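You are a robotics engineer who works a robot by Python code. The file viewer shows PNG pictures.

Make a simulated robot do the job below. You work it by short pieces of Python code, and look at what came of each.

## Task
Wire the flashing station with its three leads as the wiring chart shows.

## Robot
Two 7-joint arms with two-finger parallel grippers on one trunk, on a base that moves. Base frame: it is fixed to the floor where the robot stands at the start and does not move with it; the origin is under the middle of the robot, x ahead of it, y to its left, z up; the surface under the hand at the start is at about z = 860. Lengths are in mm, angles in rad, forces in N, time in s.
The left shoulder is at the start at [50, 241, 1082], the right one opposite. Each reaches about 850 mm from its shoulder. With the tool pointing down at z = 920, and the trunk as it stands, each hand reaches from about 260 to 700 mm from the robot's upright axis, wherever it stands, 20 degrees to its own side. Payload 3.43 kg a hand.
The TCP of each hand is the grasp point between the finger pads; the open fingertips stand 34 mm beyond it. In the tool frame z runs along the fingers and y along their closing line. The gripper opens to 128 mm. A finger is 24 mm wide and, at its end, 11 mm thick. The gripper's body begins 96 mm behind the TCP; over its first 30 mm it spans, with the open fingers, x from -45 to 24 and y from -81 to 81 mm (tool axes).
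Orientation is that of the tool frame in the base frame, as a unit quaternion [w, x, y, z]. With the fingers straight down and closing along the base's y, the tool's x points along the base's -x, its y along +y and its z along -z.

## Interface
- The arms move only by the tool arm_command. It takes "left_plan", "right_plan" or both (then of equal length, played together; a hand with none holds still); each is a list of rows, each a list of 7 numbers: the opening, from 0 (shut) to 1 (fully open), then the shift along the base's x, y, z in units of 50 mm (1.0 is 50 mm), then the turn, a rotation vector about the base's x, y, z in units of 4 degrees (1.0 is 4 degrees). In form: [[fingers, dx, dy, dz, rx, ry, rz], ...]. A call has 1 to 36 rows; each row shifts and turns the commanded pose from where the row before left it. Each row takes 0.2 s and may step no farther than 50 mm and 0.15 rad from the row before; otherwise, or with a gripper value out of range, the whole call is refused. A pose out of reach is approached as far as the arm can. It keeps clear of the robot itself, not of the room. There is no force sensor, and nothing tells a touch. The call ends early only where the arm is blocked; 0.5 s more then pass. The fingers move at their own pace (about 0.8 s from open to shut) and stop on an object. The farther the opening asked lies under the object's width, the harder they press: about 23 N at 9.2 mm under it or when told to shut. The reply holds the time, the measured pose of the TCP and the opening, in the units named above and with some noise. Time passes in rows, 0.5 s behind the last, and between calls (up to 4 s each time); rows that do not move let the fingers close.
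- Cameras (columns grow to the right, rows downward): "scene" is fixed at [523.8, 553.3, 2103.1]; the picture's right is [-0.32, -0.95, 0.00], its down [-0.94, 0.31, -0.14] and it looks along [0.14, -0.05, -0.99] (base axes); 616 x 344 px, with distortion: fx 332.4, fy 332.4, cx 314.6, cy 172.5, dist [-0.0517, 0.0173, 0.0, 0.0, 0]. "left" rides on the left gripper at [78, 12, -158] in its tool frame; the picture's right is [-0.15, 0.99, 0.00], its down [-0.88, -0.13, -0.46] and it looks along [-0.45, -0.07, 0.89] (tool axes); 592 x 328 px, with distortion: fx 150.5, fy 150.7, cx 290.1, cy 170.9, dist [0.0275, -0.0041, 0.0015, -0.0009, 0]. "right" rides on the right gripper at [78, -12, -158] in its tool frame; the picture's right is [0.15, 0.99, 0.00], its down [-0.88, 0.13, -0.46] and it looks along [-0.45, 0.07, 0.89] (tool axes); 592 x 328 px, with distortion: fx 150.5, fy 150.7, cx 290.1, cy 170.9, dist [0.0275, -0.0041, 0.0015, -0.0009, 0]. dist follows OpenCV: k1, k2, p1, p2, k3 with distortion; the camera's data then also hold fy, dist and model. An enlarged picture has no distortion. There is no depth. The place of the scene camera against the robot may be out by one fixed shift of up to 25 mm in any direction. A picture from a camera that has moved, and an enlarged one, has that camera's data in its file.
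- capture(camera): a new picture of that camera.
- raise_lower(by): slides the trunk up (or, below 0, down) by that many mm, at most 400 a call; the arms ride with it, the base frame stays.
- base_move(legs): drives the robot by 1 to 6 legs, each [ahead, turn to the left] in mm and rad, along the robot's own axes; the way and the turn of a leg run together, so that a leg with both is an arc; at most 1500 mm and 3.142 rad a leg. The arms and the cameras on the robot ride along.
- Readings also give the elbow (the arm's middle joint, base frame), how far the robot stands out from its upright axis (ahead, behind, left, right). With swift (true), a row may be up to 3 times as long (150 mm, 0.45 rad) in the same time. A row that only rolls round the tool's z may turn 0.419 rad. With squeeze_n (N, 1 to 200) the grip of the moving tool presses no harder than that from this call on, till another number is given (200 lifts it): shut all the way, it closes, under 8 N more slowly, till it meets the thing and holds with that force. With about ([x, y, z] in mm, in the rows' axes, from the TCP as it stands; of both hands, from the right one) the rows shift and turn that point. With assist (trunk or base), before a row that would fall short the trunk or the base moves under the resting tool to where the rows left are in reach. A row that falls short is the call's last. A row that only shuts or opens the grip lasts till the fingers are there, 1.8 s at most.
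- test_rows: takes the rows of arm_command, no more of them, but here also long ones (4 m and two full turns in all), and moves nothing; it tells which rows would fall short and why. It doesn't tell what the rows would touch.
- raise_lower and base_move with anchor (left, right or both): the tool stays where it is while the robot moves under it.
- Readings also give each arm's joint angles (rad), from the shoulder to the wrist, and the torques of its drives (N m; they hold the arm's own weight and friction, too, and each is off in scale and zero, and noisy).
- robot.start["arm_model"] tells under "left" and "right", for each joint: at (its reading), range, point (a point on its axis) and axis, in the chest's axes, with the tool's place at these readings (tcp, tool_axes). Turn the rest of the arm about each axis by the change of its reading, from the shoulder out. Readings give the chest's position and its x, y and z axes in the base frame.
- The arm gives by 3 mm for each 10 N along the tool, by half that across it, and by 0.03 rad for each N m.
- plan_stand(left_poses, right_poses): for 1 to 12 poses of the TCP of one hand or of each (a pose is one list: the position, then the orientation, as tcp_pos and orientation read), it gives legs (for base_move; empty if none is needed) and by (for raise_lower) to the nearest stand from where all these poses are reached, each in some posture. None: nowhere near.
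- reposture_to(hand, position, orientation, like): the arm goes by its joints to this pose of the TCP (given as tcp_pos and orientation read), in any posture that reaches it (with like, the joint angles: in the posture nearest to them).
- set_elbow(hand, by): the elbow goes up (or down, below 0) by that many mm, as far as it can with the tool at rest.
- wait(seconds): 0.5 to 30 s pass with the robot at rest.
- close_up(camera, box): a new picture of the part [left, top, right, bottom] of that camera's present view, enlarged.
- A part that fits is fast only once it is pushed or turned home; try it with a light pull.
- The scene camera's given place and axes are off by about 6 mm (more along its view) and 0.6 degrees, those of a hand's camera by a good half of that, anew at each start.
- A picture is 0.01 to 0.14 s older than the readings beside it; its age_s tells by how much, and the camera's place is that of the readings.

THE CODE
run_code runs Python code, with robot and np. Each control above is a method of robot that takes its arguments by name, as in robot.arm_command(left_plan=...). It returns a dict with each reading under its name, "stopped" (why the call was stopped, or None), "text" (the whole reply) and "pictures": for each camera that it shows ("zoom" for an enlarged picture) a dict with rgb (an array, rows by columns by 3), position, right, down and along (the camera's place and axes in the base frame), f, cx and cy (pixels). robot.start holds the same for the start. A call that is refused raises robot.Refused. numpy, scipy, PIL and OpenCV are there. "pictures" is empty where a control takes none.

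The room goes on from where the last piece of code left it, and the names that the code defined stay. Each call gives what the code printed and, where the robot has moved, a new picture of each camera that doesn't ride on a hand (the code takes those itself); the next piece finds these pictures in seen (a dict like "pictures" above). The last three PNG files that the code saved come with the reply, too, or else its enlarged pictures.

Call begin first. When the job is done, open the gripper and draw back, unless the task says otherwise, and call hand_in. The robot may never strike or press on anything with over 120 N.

Request:
begin()

```text
The code runs in /workdir/runs/start0.
time_s: 0.0
left_tcp_pos: [295.3, 326.5, 1243.8]
left_orientation: [0.0, 0.0, 1.0, 0.0]
left_gripper_width: 128.0
left_joint angles: [0.077, 2.505, 0.517, 1.487, -0.557, 2.011, -2.749]
left_joint torques: [4.3, 5.51, 3.22, -4.2, -0.03, 0.03, -0.02]
left_elbow: [49.0, 416.4, 1336.3]
right_tcp_pos: [368.5, 59.8, 1140.4]
right_orientation: [0.0, 0.001, 1.0, -0.001]
right_gripper_width: 128.1
right_joint angles: [2.094, -0.061, -1.234, 1.19, -1.152, 2.011, -1.705]
right_joint torques: [10.61, 3.71, 4.36, -1.86, -0.05, 0.14, 0.05]
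right_elbow: [312.3, -203.4, 1243.3]
trunk travel left (down, up): [-253.0, 148.0]
robot x, y, heading: [-3.2, -2.8, 0.002]
stands out: [413.0, 280.0, 490.0, 295.0]
chest position: [1.2, 0.4, 1081.8]
chest axes: [[1.0, 0.0, 0.0], [0.0, 1.0, 0.0], [0.0, 0.0, 1.0]]
at 0 s; pictures: scene
```

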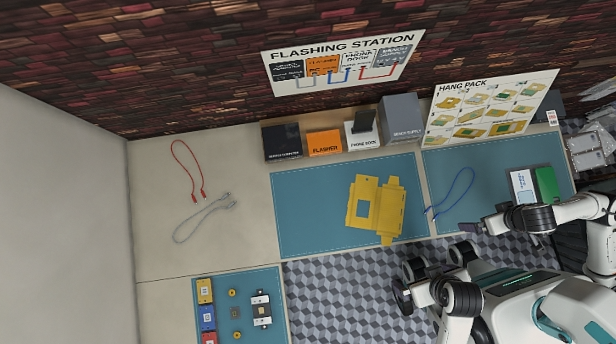

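```python
import cv2
from PIL import Image
print(robot.start.keys())
print(robot.start['arm_model'])
def save(p,name):
    Image.fromarray(p['rgb']).save(name)
r=robot.close_up(camera='scene',box=[255,20,435,110]); save(r['pictures']['zoom'],'a.png')
print(r['text'])
r=robot.close_up(camera='scene',box=[255,85,435,175]); save(r['pictures']['zoom'],'b.png')
r=robot.close_up(camera='scene',box=[140,130,280,250]); save(r['pictures']['zoom'],'c.png')
print({k:v for k,v in r['pictures']['zoom'].items() if k!='rgb'}, r['pictures']['zoom']['rgb'].shape)
```

```text
dict_keys(['stopped', 'text', 'time_s', 'left_tcp_pos', 'left_orientation', 'left_gripper_width', 'left_joint angles', 'left_joint torques', 'left_elbow', 'right_tcp_pos', 'right_orientation', 'right_gripper_width', 'right_joint angles', 'right_joint torques', 'right_elbow', 'trunk travel left (down, up)', 'robot x, y, heading', 'stands out', 'chest position', 'chest axes', 'pictures', 'arm_model'])
{'left': {'at': [0.07679, 2.50437, 0.51714, 1.48754, -0.55606, 2.00992, -2.74854], 'range': [[-1.15192, 2.96706], [-0.40143, 2.56563], [-2.56563, 2.56563], [0.03491, 2.51327], [-2.86234, 2.86234], [-2.00713, 2.00713], [-3.00197, 3.00197]], 'point': [[50.0, 176.7, 0.0], [50.0, 241.1, 0.0], [44.3, 296.5, 74.5], [47.8, 417.6, 255.6], [125.4, 396.9, 311.8], [296.0, 326.2, 398.6], [296.0, 326.2, 343.6]], 'axis': [[0.0, -1.0, 0.0], [0.9971, 0.0, 0.0767], [0.0616, -0.5949, -0.8014], [0.5326, 0.6987, -0.4777], [-0.8361, 0.3465, -0.4253], [0.3829, 0.9238, 0.0], [-0.0002, 0.0001, 1.0]], 'slides': [False, False, False, False, False, False, False], 'tcp': [296.0, 326.2, 162.6], 'tool_axes': [[-1.0, -0.0001, -0.0002], [-0.0001, 1.0, -0.0001], [0.0002, -0.0001, -1.0]]}, 'right': {'at': [2.09474, -0.06039, -1.23325, 1.19014, -1.15244,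 2.00992, -1.70536], 'range': [[-1.15192, 2.96706], [-0.40143, 2.56563], [-2.56563, 2.56563], [0.03491, 2.51327], [-2.86234, 2.86234], [-2.00713, 2.00713], [-3.00197, 3.00197]], 'point': [[50.0, -176.8, 0.0], [50.0, -241.2, 0.0], [130.4, -235.5, 46.4], [313.6, -203.6, 160.0], [342.9, -123.4, 208.2], [367.7, 59.6, 294.9], [367.7, 59.6, 239.9]], 'axis': [[0.0, -1.0, 0.0], [0.5003, 0.0, -0.8659], [0.8643, 0.0604, 0.4994], [-0.4547, -0.3306, 0.827], [0.1215, 0.8969, 0.4253], [-0.9909, 0.1343, 0.0], [0.0, 0.0001, -1.0]], 'slides': [False, False, False, False, False, False, False], 'tcp': [367.7, 59.6, 58.9], 'tool_axes': [[-1.0, 0.0, 0.0], [0.0, 1.0, 0.0001], [0.0, 0.0001, -1.0]]}}
3.37 times; it has an f, cx and cy of its own
{'position': array([ 523.8,  553.3, 2103.1]), 'right': array([-0.3182, -0.948 ,  0.    ]), 'down': array([-0.9382,  0.3149, -0.1438]), 'along': array([ 0.1363, -0.0457, -0.9896]), 'f': 945.8, 'cx': 609.5, 'cy': 122.5, 'age_s': 0.035} (346, 616, 3)
at 0 s; pictures: a.png, b.png, c.png
```

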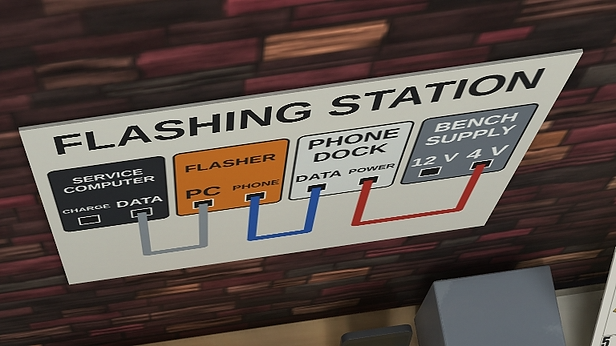

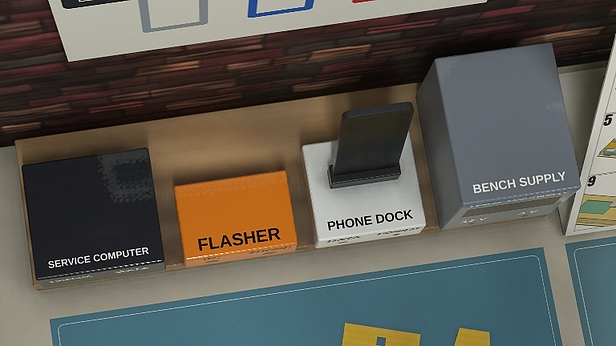

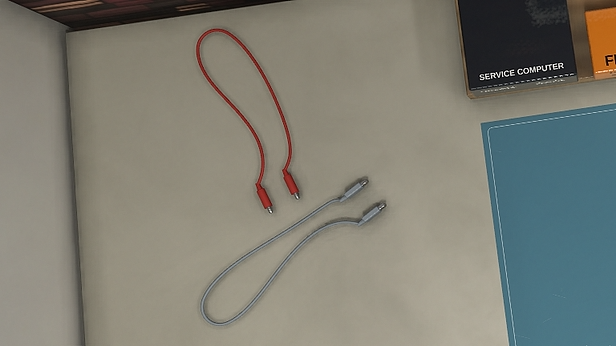

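```python
from scipy.spatial.transform import Rotation as Rot
np.set_printoptions(precision=1,suppress=True,linewidth=150)
def ray(p,u,v):
    if 'dist' in p and p['dist'] is not None:
        K=np.array([[p['f'],0,p['cx']],[0,p.get('fy',p['f']),p['cy']],[0,0,1]])
        x,y=cv2.undistortPoints(np.array([[[u,v]]],float),K,np.array(p['dist'],float)).ravel()
    else:
        x,y=(u-p['cx'])/p['f'],(v-p['cy'])/p.get('fy',p['f'])
    d=np.array(p['right'])*x+np.array(p['down'])*y+np.array(p['along'])
    return np.array(p['position'],float),d/np.linalg.norm(d)
def onz(p,u,v,z):
    o,d=ray(p,u,v); return o+d*(z-o[2])/d[2]
def proj(p,X):
    X=np.array(X,float)-p['position']
    c=np.array([X@p['right'],X@p['down'],X@p['along']])
    if 'dist' in p and p['dist'] is not None:
        K=np.array([[p['f'],0,p['cx']],[0,p.get('fy',p['f']),p['cy']],[0,0,1]])
        return cv2.projectPoints(c.reshape(1,3),np.zeros(3),np.zeros(3),K,np.array(p['dist'],float))[0].ravel()
    return np.array([p['f']*c[0]/c[2]+p['cx'],p.get('fy',p['f'])*c[1]/c[2]+p['cy']])
def tri(rays):
    A=np.zeros((3,3));b=np.zeros(3)
    for o,d in rays:
        M=np.eye(3)-np.outer(d,d);A+=M;b+=M@o
    X=np.linalg.solve(A,b)
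    return X,[float(np.round(np.linalg.norm(np.cross(X-o,d)),2)) for o,d in rays]
S0=robot.start['pictures']['scene']
print({k:v for k,v in S0.items() if k!='rgb'})
for n,(u,v) in dict(red1=(194,197),red2=(203,193),grey1=(226,195),grey2=(231,204),blue1=(427,210),blue2=(434,216),blueloop=(470,168),matFL=(281,260),matFR=(430,238),matBL=(270,173),matBR=(416,152),pc=(268,164),supR=(424,141),tblBL=(128,140),tblFL=(136,283),side1=(280,264),side2=(288,343),box=(375,205)).items():
    print(n,onz(S0,u,v,860))
im=cv2.resize(S0['rgb'],None,fx=2.5,fy=2.5,interpolation=cv2.INTER_CUBIC)
Image.fromarray(im).save('s.png')
r=robot.close_up(camera='scene',box=[400,140,540,240]); save(r['pictures']['zoom'],'c.png')
```

```text
{'position': array([ 523.8,  553.3, 2103.1]), 'right': array([-0.3, -0.9,  0. ]), 'down': array([-0.9,  0.3, -0.1]), 'along': array([ 0.1, -0. , -1. ]), 'f': 332.4, 'cx': 314.6, 'cy': 172.5, 'fy': 332.4, 'dist': array([-0.1,  0. ,  0. ,  0. ,  0. ]), 'model': 'radial', 'age_s': 0.035}
red1 [751.1 955.9 860. ]
red2 [754.8 919.3 860. ]
grey1 [719.9 838.6 860. ]
grey2 [681.6 830.3 860. ]
blue1 [426.8 142.3 860. ]
blue2 [397.4 125.3 860. ]
blueloop [522.3 -73.5 860. ]
matFL [427.8 715.1 860. ]
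matFR [326.7 168.8 860. ]
matBL [746.9 656.4 860. ]
matBR [646.6 102.3 860. ]
pc [782.2 653.3 860. ]
supR [677.2  57.1 860. ]
tblBL [1047.5 1144.1  860. ]
tblFL [ 515.1 1247.6  860. ]
side1 [415.3 722.9 860. ]
side2 [143.7 780.8 860. ]
box [507.  321.1 860. ]
at 0 s; pictures: s.png, c.png
```

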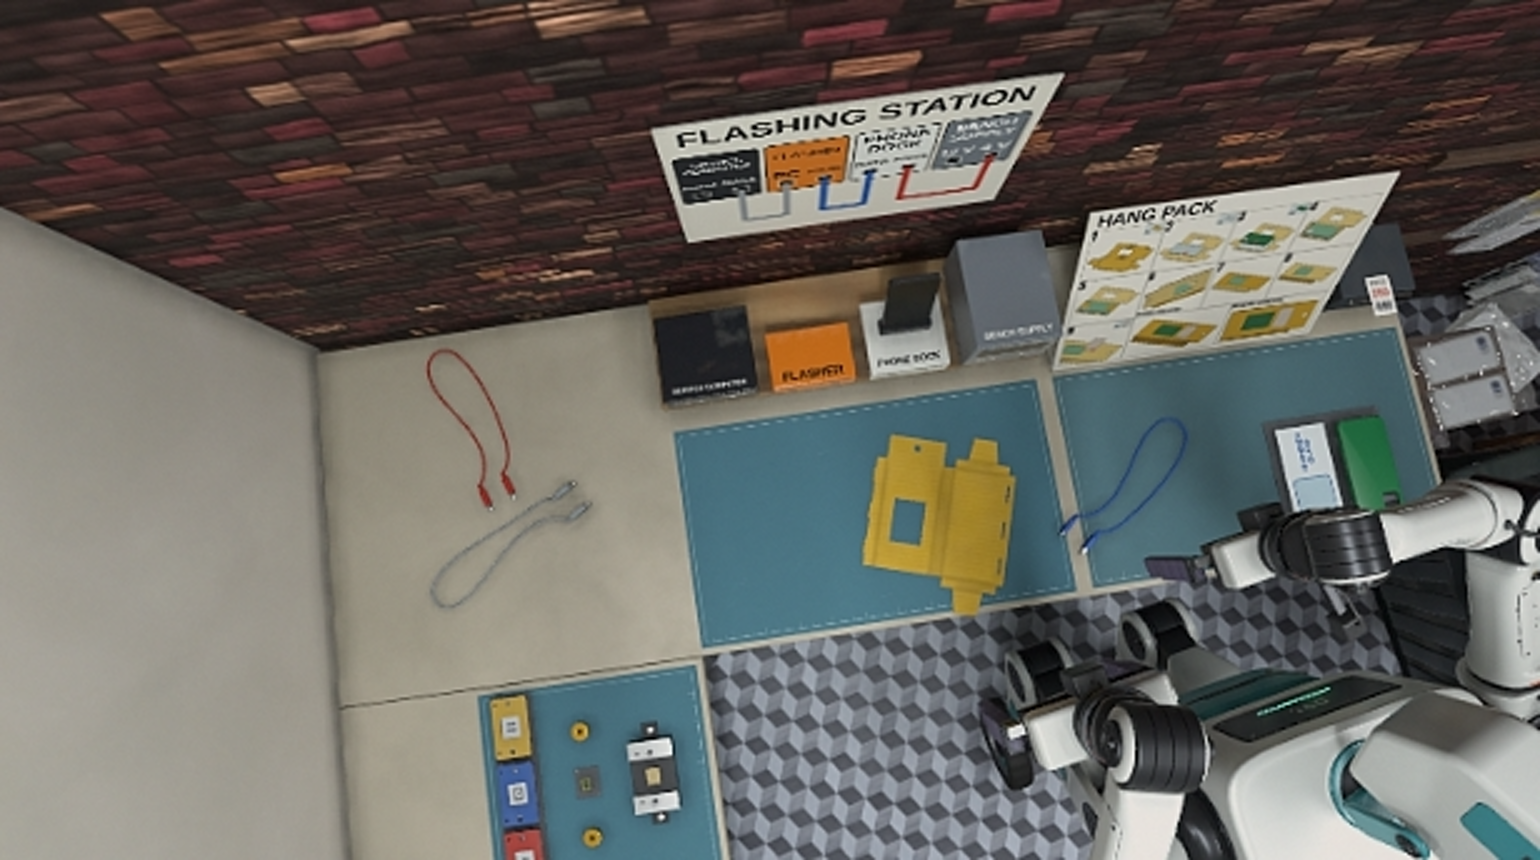

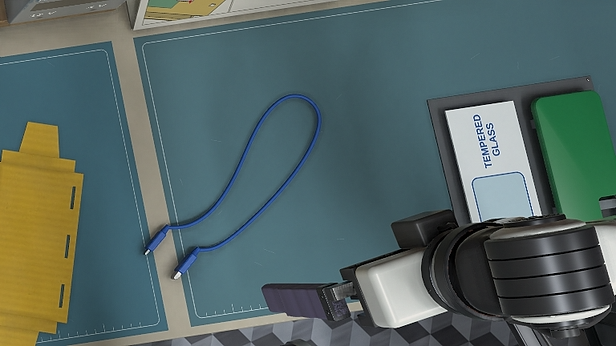

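```python
def cap(c,name=None,s=2):
    r=robot.capture(camera=c); p=r['pictures'][c]
    if name:
        Image.fromarray(cv2.resize(p['rgb'],None,fx=s,fy=s,interpolation=cv2.INTER_CUBIC)).save(name)
    return p
def zoom(c,box,name=None,s=1):
    r=robot.close_up(camera=c,box=[float(b) for b in box]); p=r['pictures']['zoom']
    if name:
        Image.fromarray(cv2.resize(p['rgb'],None,fx=s,fy=s,interpolation=cv2.INTER_CUBIC)).save(name)
    return p
pl=cap('left','l.png'); pr=cap('right','r.png')
r=robot.capture(camera='left'); print(r.keys()); print(r['text'])
print({k:v for k,v in pl.items() if k!='rgb'})
```

```text
dict_keys(['stopped', 'text', 'taken', 'pictures'])
taken
{'position': array([ 219.9,  338.4, 1403.9]), 'right': array([ 0.1,  1. , -0. ]), 'down': array([ 0.9, -0.1,  0.5]), 'along': array([ 0.5, -0.1, -0.9]), 'f': 150.5, 'cx': 290.1, 'cy': 170.9, 'fy': 150.7, 'dist': array([ 0., -0.,  0., -0.,  0.]), 'model': 'radial', 'age_s': 0.045}
at 0 s; pictures: l.png, r.png
```

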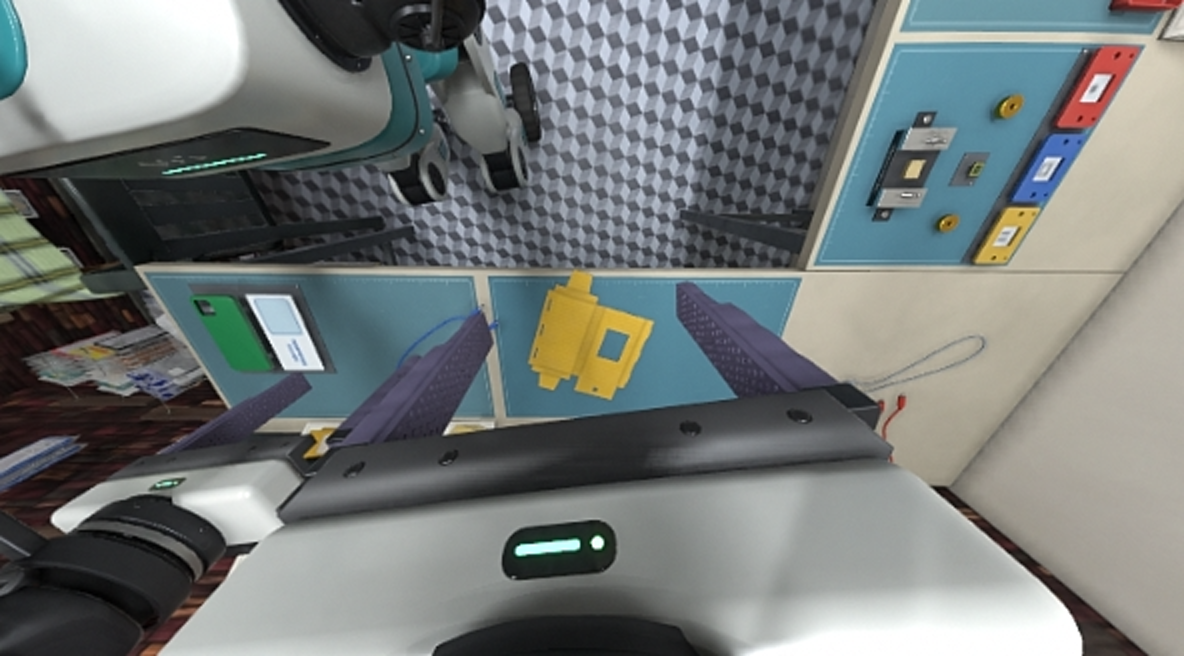

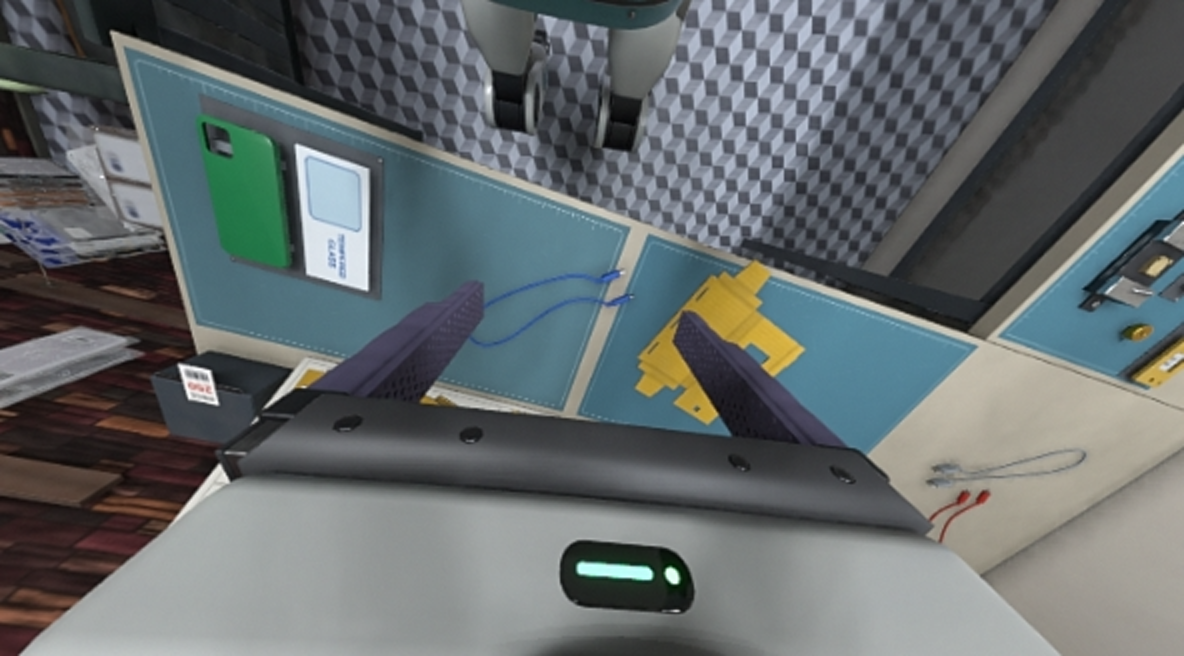

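```python
ST=dict(robot.start)
def upd(r):
    for k,v in r.items():
        if k not in('pictures',): ST[k]=v
    return r
def q2R(q): return Rot.from_quat([q[1],q[2],q[3],q[0]]).as_matrix()
def R2q(R):
    x,y,z,w=Rot.from_matrix(R).as_quat(); return [float(w),float(x),float(y),float(z)]
def pose(h): return np.array(ST[h+'_tcp_pos'],float),q2R(ST[h+'_orientation'])
R0=np.diag([-1.,1,-1])
def Rz(a): return Rot.from_euler('z',a,degrees=True).as_matrix()
def Ry(a): return Rot.from_euler('y',a,degrees=True).as_matrix()
def Rx(a): return Rot.from_euler('x',a,degrees=True).as_matrix()
def ori(yaw,tilt,roll=0): return Rz(yaw)@Rx(roll)@Ry(-tilt)@R0   # fingers lean forward along yaw by tilt
OPEN={'left':1.0,'right':1.0}
def mkrows(p0,Ra,p1,Rb,op,step=40,astep=7,nmin=1):
    dp=np.array(p1,float)-p0; rv=Rot.from_matrix(Rb@Ra.T).as_rotvec()
    n=int(max(nmin,np.ceil(np.linalg.norm(dp)/step),np.ceil(np.degrees(np.linalg.norm(rv))/astep)))
    return [[float(op)]+[float(x) for x in dp/n/50]+[float(x) for x in np.degrees(rv)/n/4] for _ in range(n)]
def test(h,p,R):
    p0,Ra=pose(h)
    r=robot.test_rows(**{h+'_plan':mkrows(p0,Ra,p,R,OPEN[h],step=45,astep=8)}); return r['text']
def show(h):
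    p,R=pose(h)
    print(h,'tcp',p,'z',np.round(R[:,2],3).tolist(),'y',np.round(R[:,1],3).tolist(),'w',ST[h+'_gripper_width'],'q',np.round(ST[h+'_joint angles'],2).tolist(),'elb',ST[h+'_elbow'])
YAW=-10.4
print(ori(0,45)[:,2])
print(test('left',[560,420,1020],ori(YAW,50)))
for i in range(4):
    r=upd(robot.wait(seconds=0.5)); print(r['left_tcp_pos'],r['left_orientation'],r['robot x, y, heading'],r['chest position'])
```

```text
[ 0.7  0.  -0.7]
every row is in reach
[295.3, 326.5, 1243.8] [0.0, 0.0, 1.0, 0.0] [-3.2, -2.8, 0.002] [1.2, 0.4, 1081.8]
[295.3, 326.5, 1243.8] [0.0, 0.0, 1.0, 0.0] [-3.2, -2.8, 0.002] [1.2, 0.4, 1081.8]
[295.3, 326.5, 1243.8] [0.0, 0.0, 1.0, 0.0] [-3.2, -2.8, 0.002] [1.2, 0.4, 1081.8]
[295.3, 326.5, 1243.8] [0.0, 0.0, 1.0, 0.0] [-3.2, -2.8, 0.002] [1.2, 0.4, 1081.8]
at 2 s; pictures: scene
```

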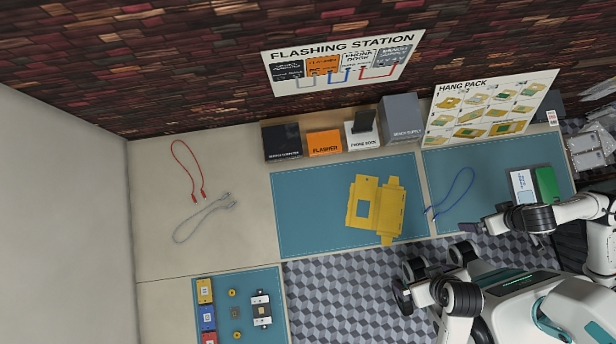

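```python
def cmd(h,rows,**kw):
    r=upd(robot.arm_command(**{h+'_plan':rows},**kw))
    OPEN[h]=rows[-1][0]
    if r['stopped']: print('STOPPED:',r['stopped'])
    return r
def move(h,p,R=None,op=None,step=40,astep=7,**kw):
    p0,Ra=pose(h)
    if R is None: R=Ra
    if op is None: op=OPEN[h]
    rows=mkrows(p0,Ra,p,R,op,step,astep)
    for i in range(0,len(rows),36):
        r=cmd(h,rows[i:i+36],**kw)
        if r['stopped']: break
    p1,Rb=pose(h)
    print('  ',h,'at',p1,'err',np.round(p1-np.array(p),1),'rot err deg',np.round(np.degrees(Rot.from_matrix(Rb@R.T).as_rotvec()),1))
    return r
r=move('left',[560,420,1020],ori(YAW,40)); print(r['text'])
pl=cap('left','l.png')
```

```text
left at [ 560.5  420.3 1019.6] err [ 0.5  0.3 -0.4] rot err deg [-0.2 -0.   0.1]
time_s: 4.6
left_tcp_pos: [560.5, 420.3, 1019.6]
left_orientation: [0.341, 0.084, 0.936, -0.032]
left_gripper_width: 128.0
left_joint angles: [-0.382, 2.007, 0.433, 1.703, -1.271, 0.838, -2.981]
left_joint torques: [7.91, 9.33, 6.73, -2.91, 0.0, -0.72, 0.01]
left_elbow: [118.6, 519.8, 1204.8]
right_tcp_pos: [368.4, 60.0, 1140.4]
right_orientation: [0.0, 0.001, 1.0, -0.001]
right_gripper_width: 128.1
right_joint angles: [2.094, -0.059, -1.234, 1.192, -1.152, 2.009, -1.705]
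right_joint torques: [10.44, 3.35, 4.32, -2.06, -0.07, 0.15, 0.04]
right_elbow: [312.3, -203.4, 1243.3]
left joints allow a turn about the tool's z of: [0.0, -6.283]
trunk travel left (down, up): [-253.0, 148.0]
robot x, y, heading: [-3.2, -2.8, 0.002]
stands out: [604.0, 280.0, 586.0, 295.0]
chest position: [1.1, 0.5, 1082.2]
chest axes: [[1.0, 0.0, 0.0001], [0.0, 1.0, -0.0001], [-0.0001, 0.0001, 1.0]]
at 5 s; pictures: scene, l.png
```

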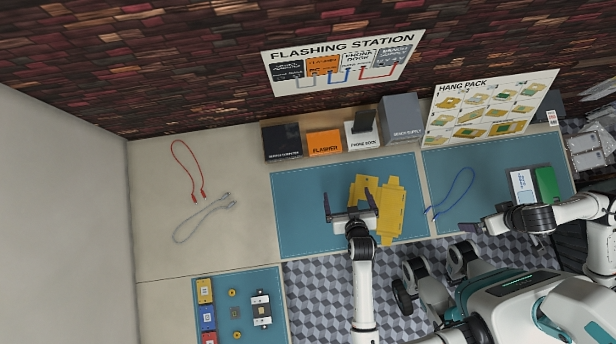

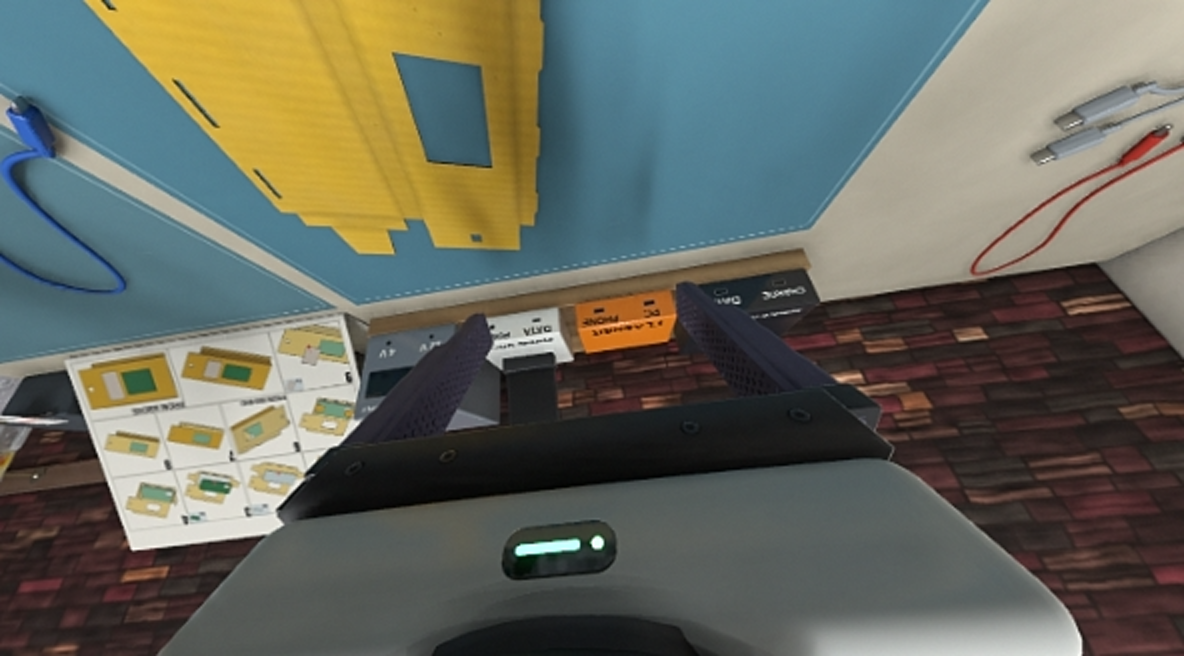

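```python
PICS={}
def flip(p,s=1):
    q=dict(p); H,W=p['rgb'].shape[:2]
    q['rgb']=p['rgb'][::-1,::-1].copy(); q['right']=-np.array(p['right']); q['down']=-np.array(p['down'])
    q['cx']=W-1-p['cx']; q['cy']=H-1-p['cy']
    if 'dist' in p and p['dist'] is not None:
        d=np.array(p['dist'],float).copy(); d[2:4]*=-1; q['dist']=d
    return scale(q,s)
def scale(p,s):
    q=dict(p)
    if s!=1:
        q['rgb']=cv2.resize(p['rgb'],None,fx=s,fy=s,interpolation=cv2.INTER_CUBIC)
        q['f']=p['f']*s; q['fy']=p.get('fy',p['f'])*s; q['cx']=(p['cx']+.5)*s-.5; q['cy']=(p['cy']+.5)*s-.5
    return q
def full(c,name,s=2):
    p=cap(c); q=flip(p,s) if c!='scene' else scale(p,s)
    PICS[name]=q; save(q,name+'.png'); q['tool']=pose(c) if c!='scene' else None; return q
def look(c,X,mag,name,s=2,p=None):
    if p is None: p=cap(c)
    H,W=p['rgb'].shape[:2]
    u,v=proj(p,X) if len(X)==3 else X
    w,h=W/mag/2,H/mag/2
    u=min(max(u,w),W-w); v=min(max(v,h),H-h)
    z=zoom(c,[u-w,v-h,u+w,v+h])
    q=flip(z,s) if c!='scene' else scale(z,s)
    q['tool']=pose(c) if c!='scene' else None
    PICS[name]=q; save(q,name+'.png'); return q
q=look('left',(350,152),4,'a1'); print({k:v for k,v in q.items() if k!='rgb'},q['rgb'].shape)
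q=look('left',(240,165),4,'a2')
q=look('left',(540,70),5,'a3')
```

```text
{'position': array([ 403.5,  460.2, 1092.2]), 'right': array([-0.3, -1. , -0.1]), 'down': array([-0.3,  0.2, -0.9]), 'along': array([ 0.9, -0.2, -0.4]), 'f': 1209.0, 'cx': 1063.5, 'cy': 175.3, 'age_s': 0.048, 'fy': 1209.0, 'tool': (array([ 560.5,  420.3, 1019.6]), array([[-0.8,  0.2,  0.6],
       [ 0.1,  1. , -0.1],
       [-0.6, -0. , -0.8]]))} (656, 1184, 3)
at 5 s; pictures: a1.png, a2.png, a3.png
```

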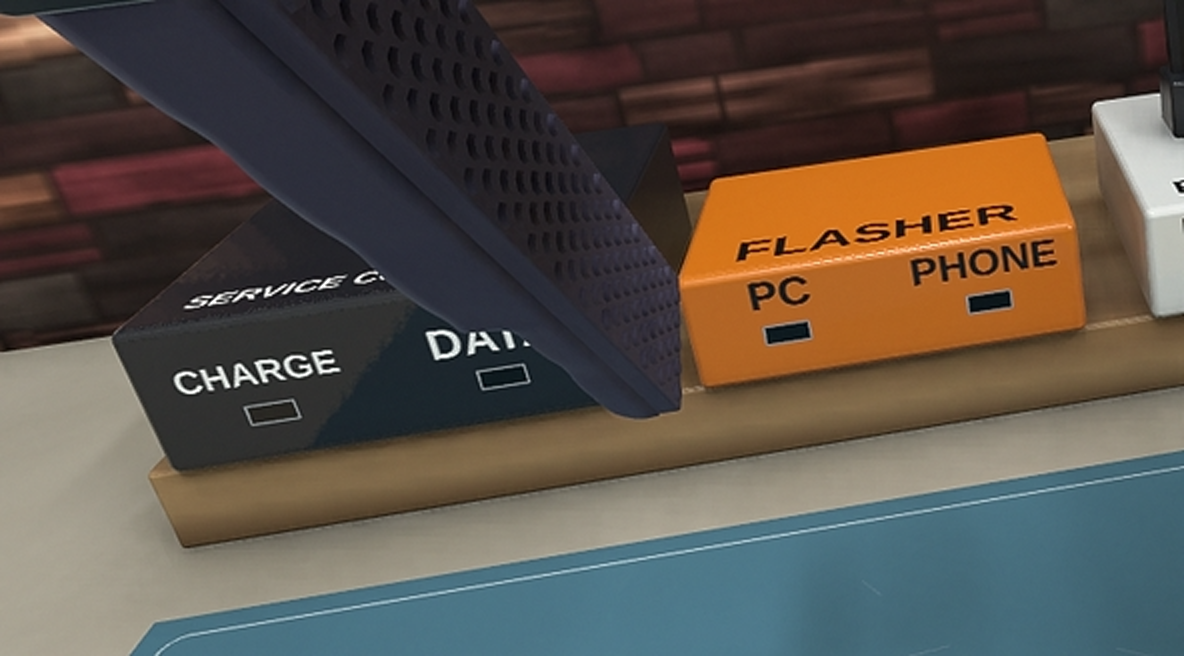

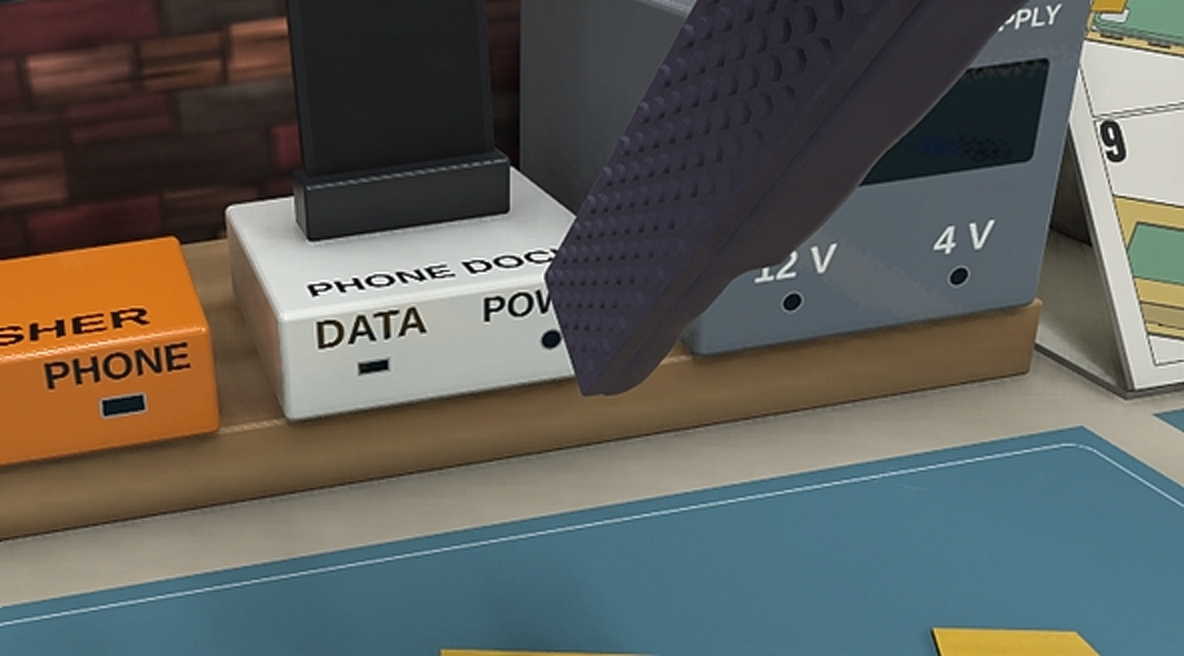

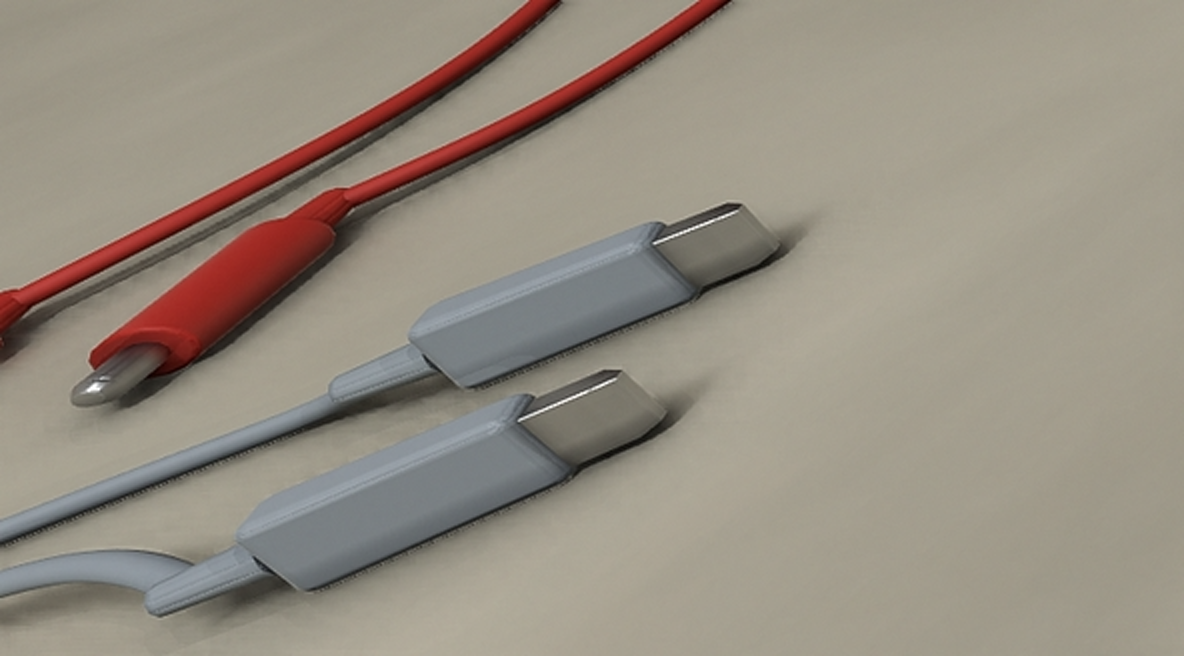

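```python
def rect(p,X,f,size=(1100,700),up=(0,0,1)):
    a=np.array(X,float)-p['position']; a/=np.linalg.norm(a)
    r=np.cross(a,up); r/=np.linalg.norm(r); d=np.cross(a,r)
    W,H=size
    q=dict(position=np.array(p['position']),right=r,down=d,along=a,f=f,fy=f,cx=(W-1)/2,cy=(H-1)/2)
    Kq=np.array([[f,0,q['cx']],[0,f,q['cy']],[0,0,1]]); Kp=np.array([[p['f'],0,p['cx']],[0,p.get('fy',p['f']),p['cy']],[0,0,1]])
    Rp=np.array([p['right'],p['down'],p['along']]); Rq=np.array([r,d,a])
    Hm=Kp@Rp@Rq.T@np.linalg.inv(Kq)
    q['rgb']=cv2.warpPerspective(p['rgb'],Hm,(W,H),flags=cv2.INTER_CUBIC|cv2.WARP_INVERSE_MAP)
    q['tool']=p.get('tool')
    return q
def keep(q,name): PICS[name]=q; save(q,name+'.png'); return q
X=onz(PICS['a3'],500,400,865); print(X)
keep(rect(PICS['a3'],X,3500),'b1')
q=look('left',(300,152),6,'b2',s=2)
q=look('left',(16,65),6,'b3'); X=onz(q,1000,400,865); print(X); keep(rect(q,X,3500),'b3')
print(q['f'])
```

```text
[691.  834.2 865. ]
[429.2 129.5 865. ]
1878.0
at 5 s; pictures: b1.png, b2.png, b3.png
```

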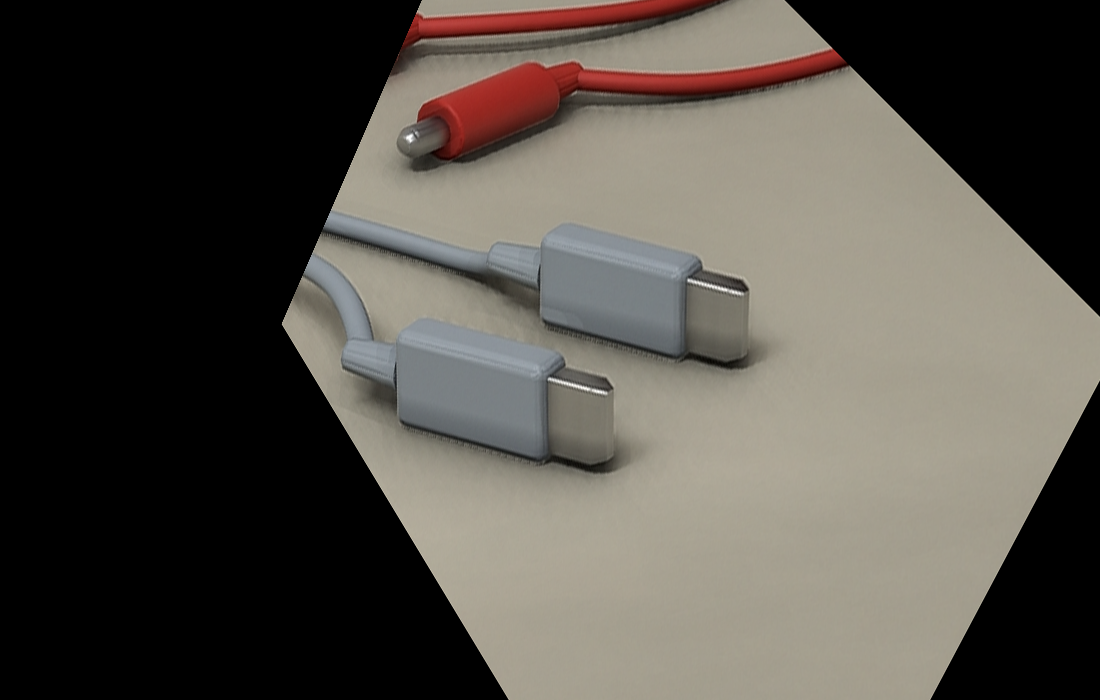

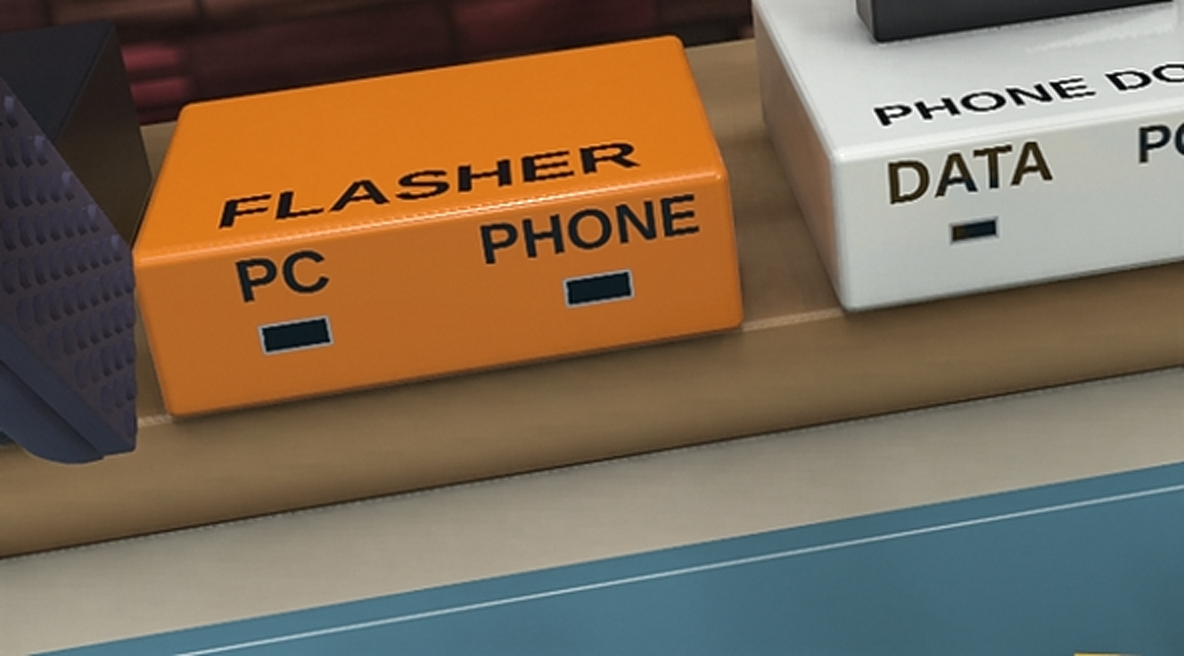

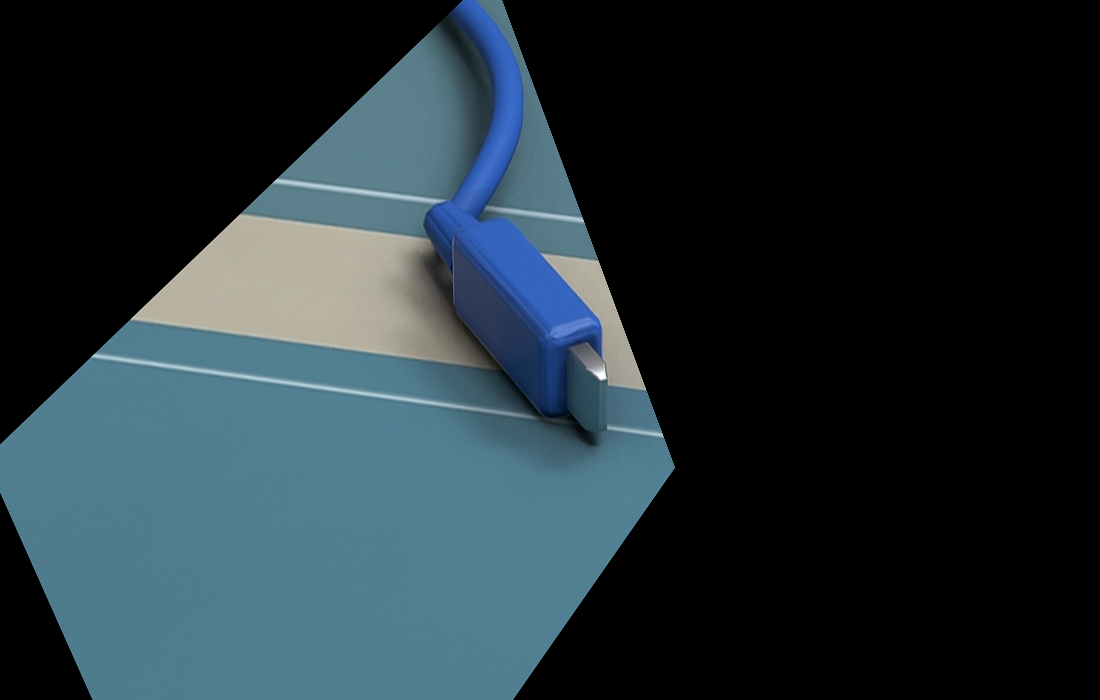

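```python
r=move('left',[330,380,1200],ori(10,0))
q=full('left','f1')
q2=full('right','f2')
def topview(p,z,xr,yr,s=1.0):
    xs=np.arange(xr[1],xr[0],-1/s); ys=np.arange(yr[1],yr[0],-1/s)
    Xg,Yg=np.meshgrid(xs,ys,indexing='ij')
    P=np.stack([Xg,Yg,np.full_like(Xg,z)],-1)-p['position']
    c=np.stack([P@p['right'],P@p['down'],P@p['along']],-1)
    x=c[...,0]/c[...,2]; y=c[...,1]/c[...,2]
    if p.get('dist') is not None:
        k1,k2,p1,p2,k3=p['dist']; r2=x*x+y*y; bad=r2>6
        g=1+k1*r2+k2*r2*r2
        x,y=x*g+2*p1*x*y+p2*(r2+2*x*x),y*g+p1*(r2+2*y*y)+2*p2*x*y
    else: bad=np.zeros_like(x,bool)
    u=p['f']*x+p['cx']; v=p.get('fy',p['f'])*y+p['cy']
    u[(c[...,2]<=0)|bad]=-10
    return cv2.remap(p['rgb'],u.astype(np.float32),v.astype(np.float32),cv2.INTER_CUBIC)
def grid(im,xr,yr,s,d):
    im=im.copy()
    for x in np.arange(np.ceil(xr[0]/d)*d,xr[1],d):
        v=int(round((xr[1]-x)*s)); cv2.line(im,(0,v),(im.shape[1],v),(255,255,0),1); cv2.putText(im,str(int(x)),(2,v-2),0,0.45,(255,0,0),1)
    for y in np.arange(np.ceil(yr[0]/d)*d,yr[1],d):
        u=int(round((yr[1]-y)*s)); cv2.line(im,(u,0),(u,im.shape[0]),(255,255,0),1); cv2.putText(im,str(int(y)),(u+2,12),0,0.45,(255,0,0),1)
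    return im
xr,yr=(-500,900),(-900,1200)
Image.fromarray(grid(topview(q,0,xr,yr,.6),xr,yr,.6,200)).save('t1.png')
Image.fromarray(grid(topview(q2,0,xr,yr,.6),xr,yr,.6,200)).save('t2.png')
```

```text
left at [ 329.9  380.1 1200. ] err [-0.1  0.1  0. ] rot err deg [ 0.1 -0.2 -0.2]
at 7 s; pictures: scene, f2.png, t1.png, t2.png
```

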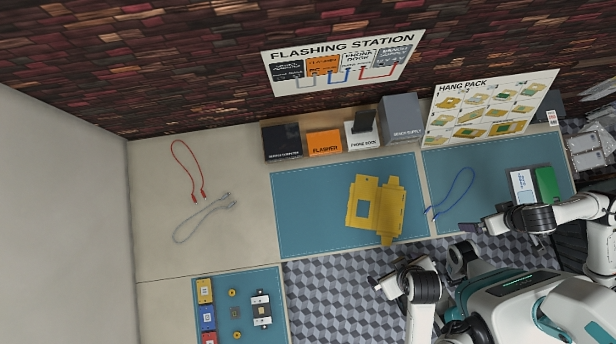

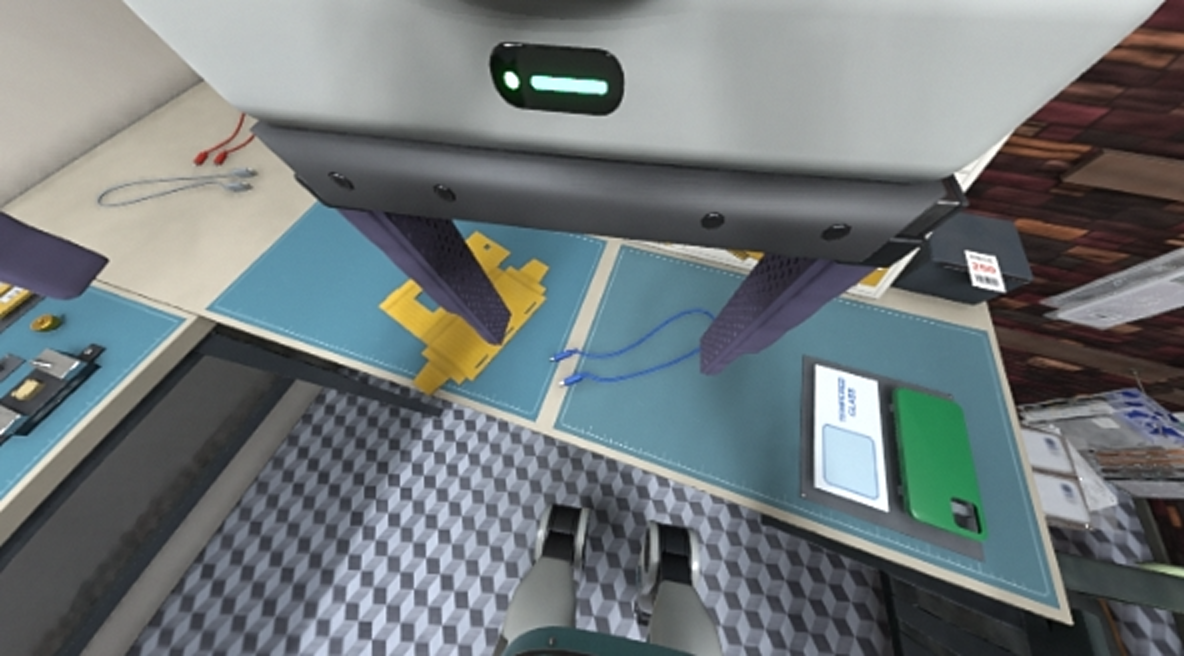

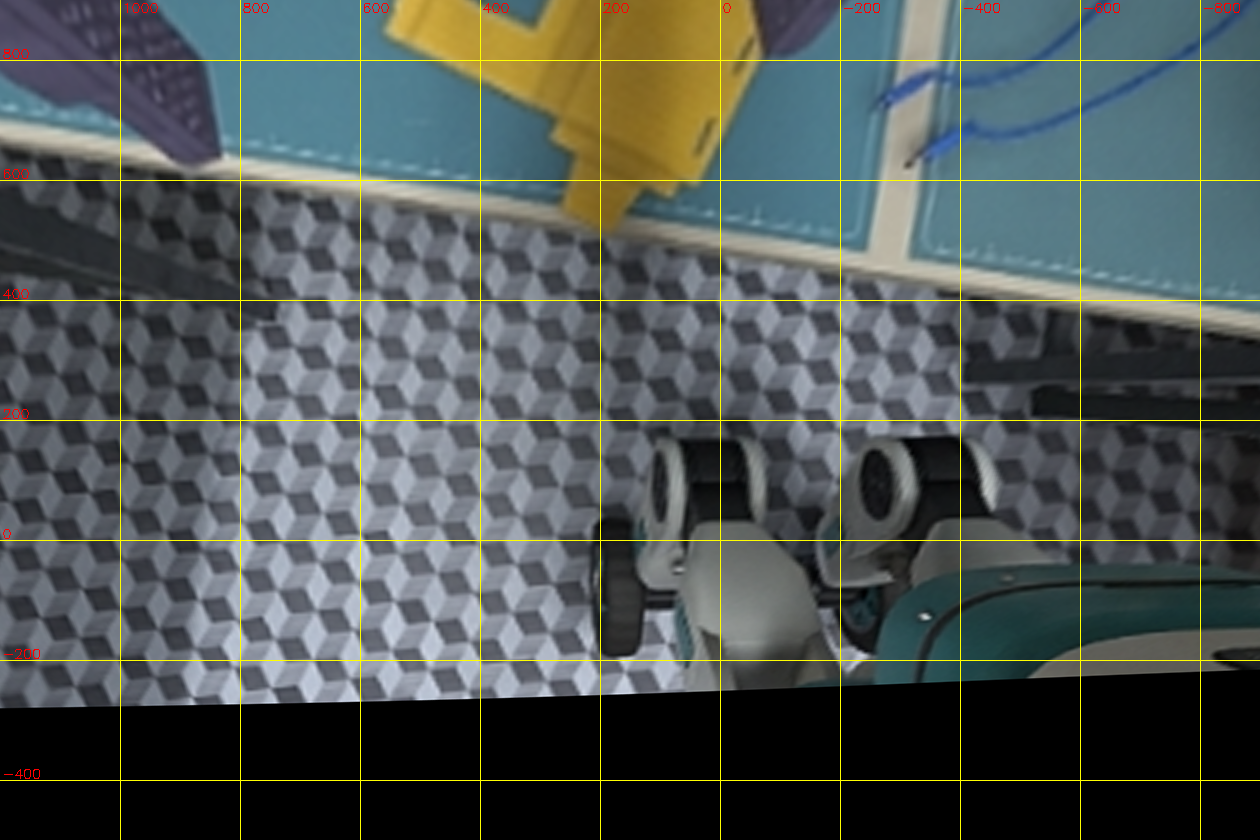

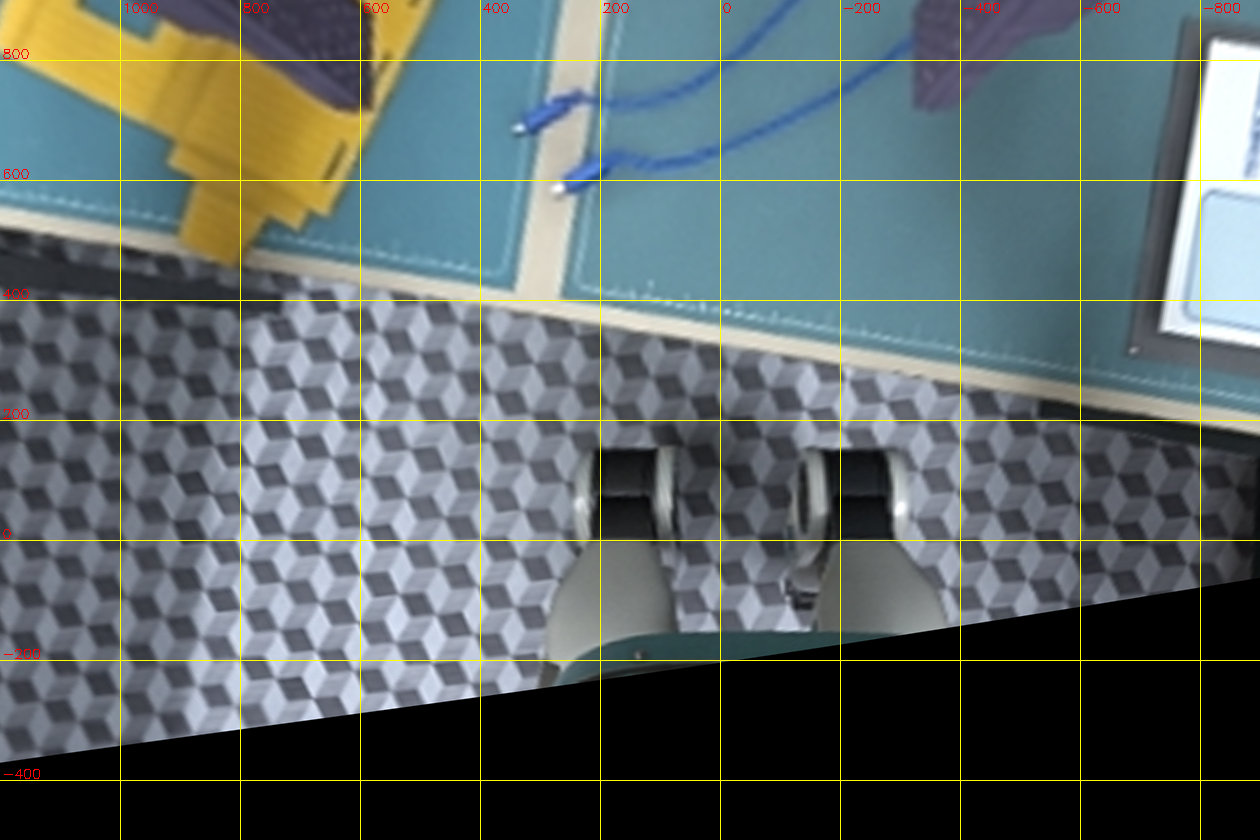

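```python
tx,ty=112,395
ang=np.arctan2(ty,tx)
r=upd(robot.base_move(legs=[[0,float(ang)]])); print(r['stopped'],r['robot x, y, heading'])
if not r['stopped']:
    x,y,hd=r['robot x, y, heading']
    r=upd(robot.base_move(legs=[[float(np.hypot(tx-x,ty-y)),0]])); print(r['stopped'],r['robot x, y, heading'])
print(r['text'])
```

```text
None [1.1, 2.1, 1.289]
None [109.7, 392.8, 1.294]
time_s: 13.1
left_tcp_pos: [-161.9, 814.3, 1198.9]
left_orientation: [-0.001, -0.668, 0.744, 0.001]
left_gripper_width: 128.0
left_joint angles: [0.014, 2.374, 0.469, 1.515, -0.724, 1.948, -2.658]
left_joint torques: [5.31, 6.6, 4.08, -3.71, -0.01, 0.04, -0.02]
left_elbow: [-302.3, 579.9, 1313.7]
right_tcp_pos: [155.7, 763.7, 1140.2]
right_orientation: [0.0, -0.602, 0.798, 0.0]
right_gripper_width: 128.1
right_joint angles: [2.094, -0.061, -1.234, 1.194, -1.152, 2.009, -1.703]
right_joint torques: [10.72, 4.23, 4.25, -1.97, -0.07, 0.13, 0.02]
right_elbow: [393.8, 641.4, 1241.2]
trunk travel left (down, up): [-253.0, 148.0]
robot x, y, heading: [109.7, 392.8, 1.294]
stands out: [413.0, 280.0, 521.0, 295.0]
chest position: [112.6, 393.4, 1081.3]
chest axes: [[0.2752, 0.9614, -0.0003], [-0.9614, 0.2752, 0.0], [0.0001, 0.0003, 1.0]]
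at 13 s; pictures: scene
```

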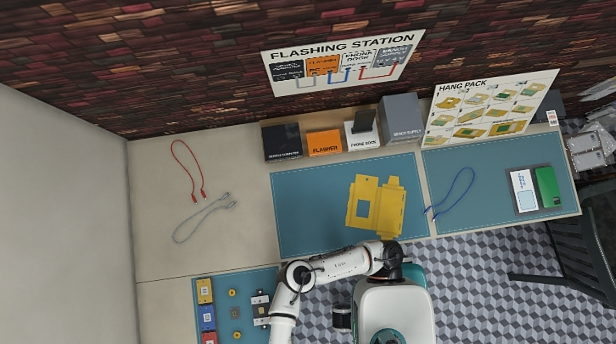

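```python
r=upd(robot.base_move(legs=[[0,float(np.radians(YAW)-1.294)]])); print(r['text'])
```

```text
time_s: 17.2
left_tcp_pos: [507.7, 703.6, 1199.1]
left_orientation: [0.001, 0.011, 1.0, 0.002]
left_gripper_width: 128.0
left_joint angles: [0.014, 2.372, 0.471, 1.517, -0.723, 1.948, -2.658]
left_joint torques: [5.47, 6.52, 4.17, -3.72, 0.02, 0.04, -0.03]
left_elbow: [260.1, 824.4, 1310.2]
right_tcp_pos: [484.1, 382.7, 1140.4]
right_orientation: [0.001, 0.096, 0.995, 0.0]
right_gripper_width: 128.1
right_joint angles: [2.094, -0.061, -1.232, 1.192, -1.152, 2.009, -1.703]
right_joint torques: [11.05, 3.38, 4.2, -2.13, -0.09, 0.18, 0.05]
right_elbow: [379.5, 131.3, 1243.3]
trunk travel left (down, up): [-253.0, 148.0]
robot x, y, heading: [113.9, 394.1, -0.188]
stands out: [412.0, 280.0, 521.0, 295.0]
chest position: [112.6, 393.5, 1081.3]
chest axes: [[0.9817, -0.1904, 0.0001], [0.1904, 0.9817, -0.0001], [0.0, 0.0001, 1.0]]
at 17 s; pictures: scene
```

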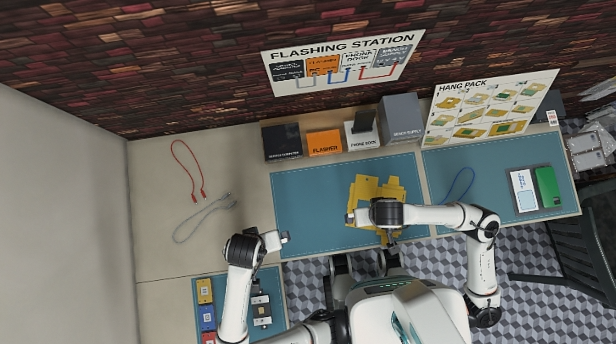

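```python
RT=Rz(YAW)
def T(a,b,z): return RT@np.array([a,b,z],float)
def iT(X): return RT.T@np.array(X,float)
def oT(yaw,tilt,roll=0): return ori(YAW+yaw,tilt,roll)
print(iT(pose('left')[0]),iT(pose('right')[0]))
print(test('right',T(540,330,1020),oT(0,50)))
print(test('left',T(560,640,1020),oT(0,50)))
```

```text
[ 372.3  783.7 1199.1] [ 407.1  463.8 1140.4]
every row is in reach
every row is in reach
at 17 s; pictures: scene
```

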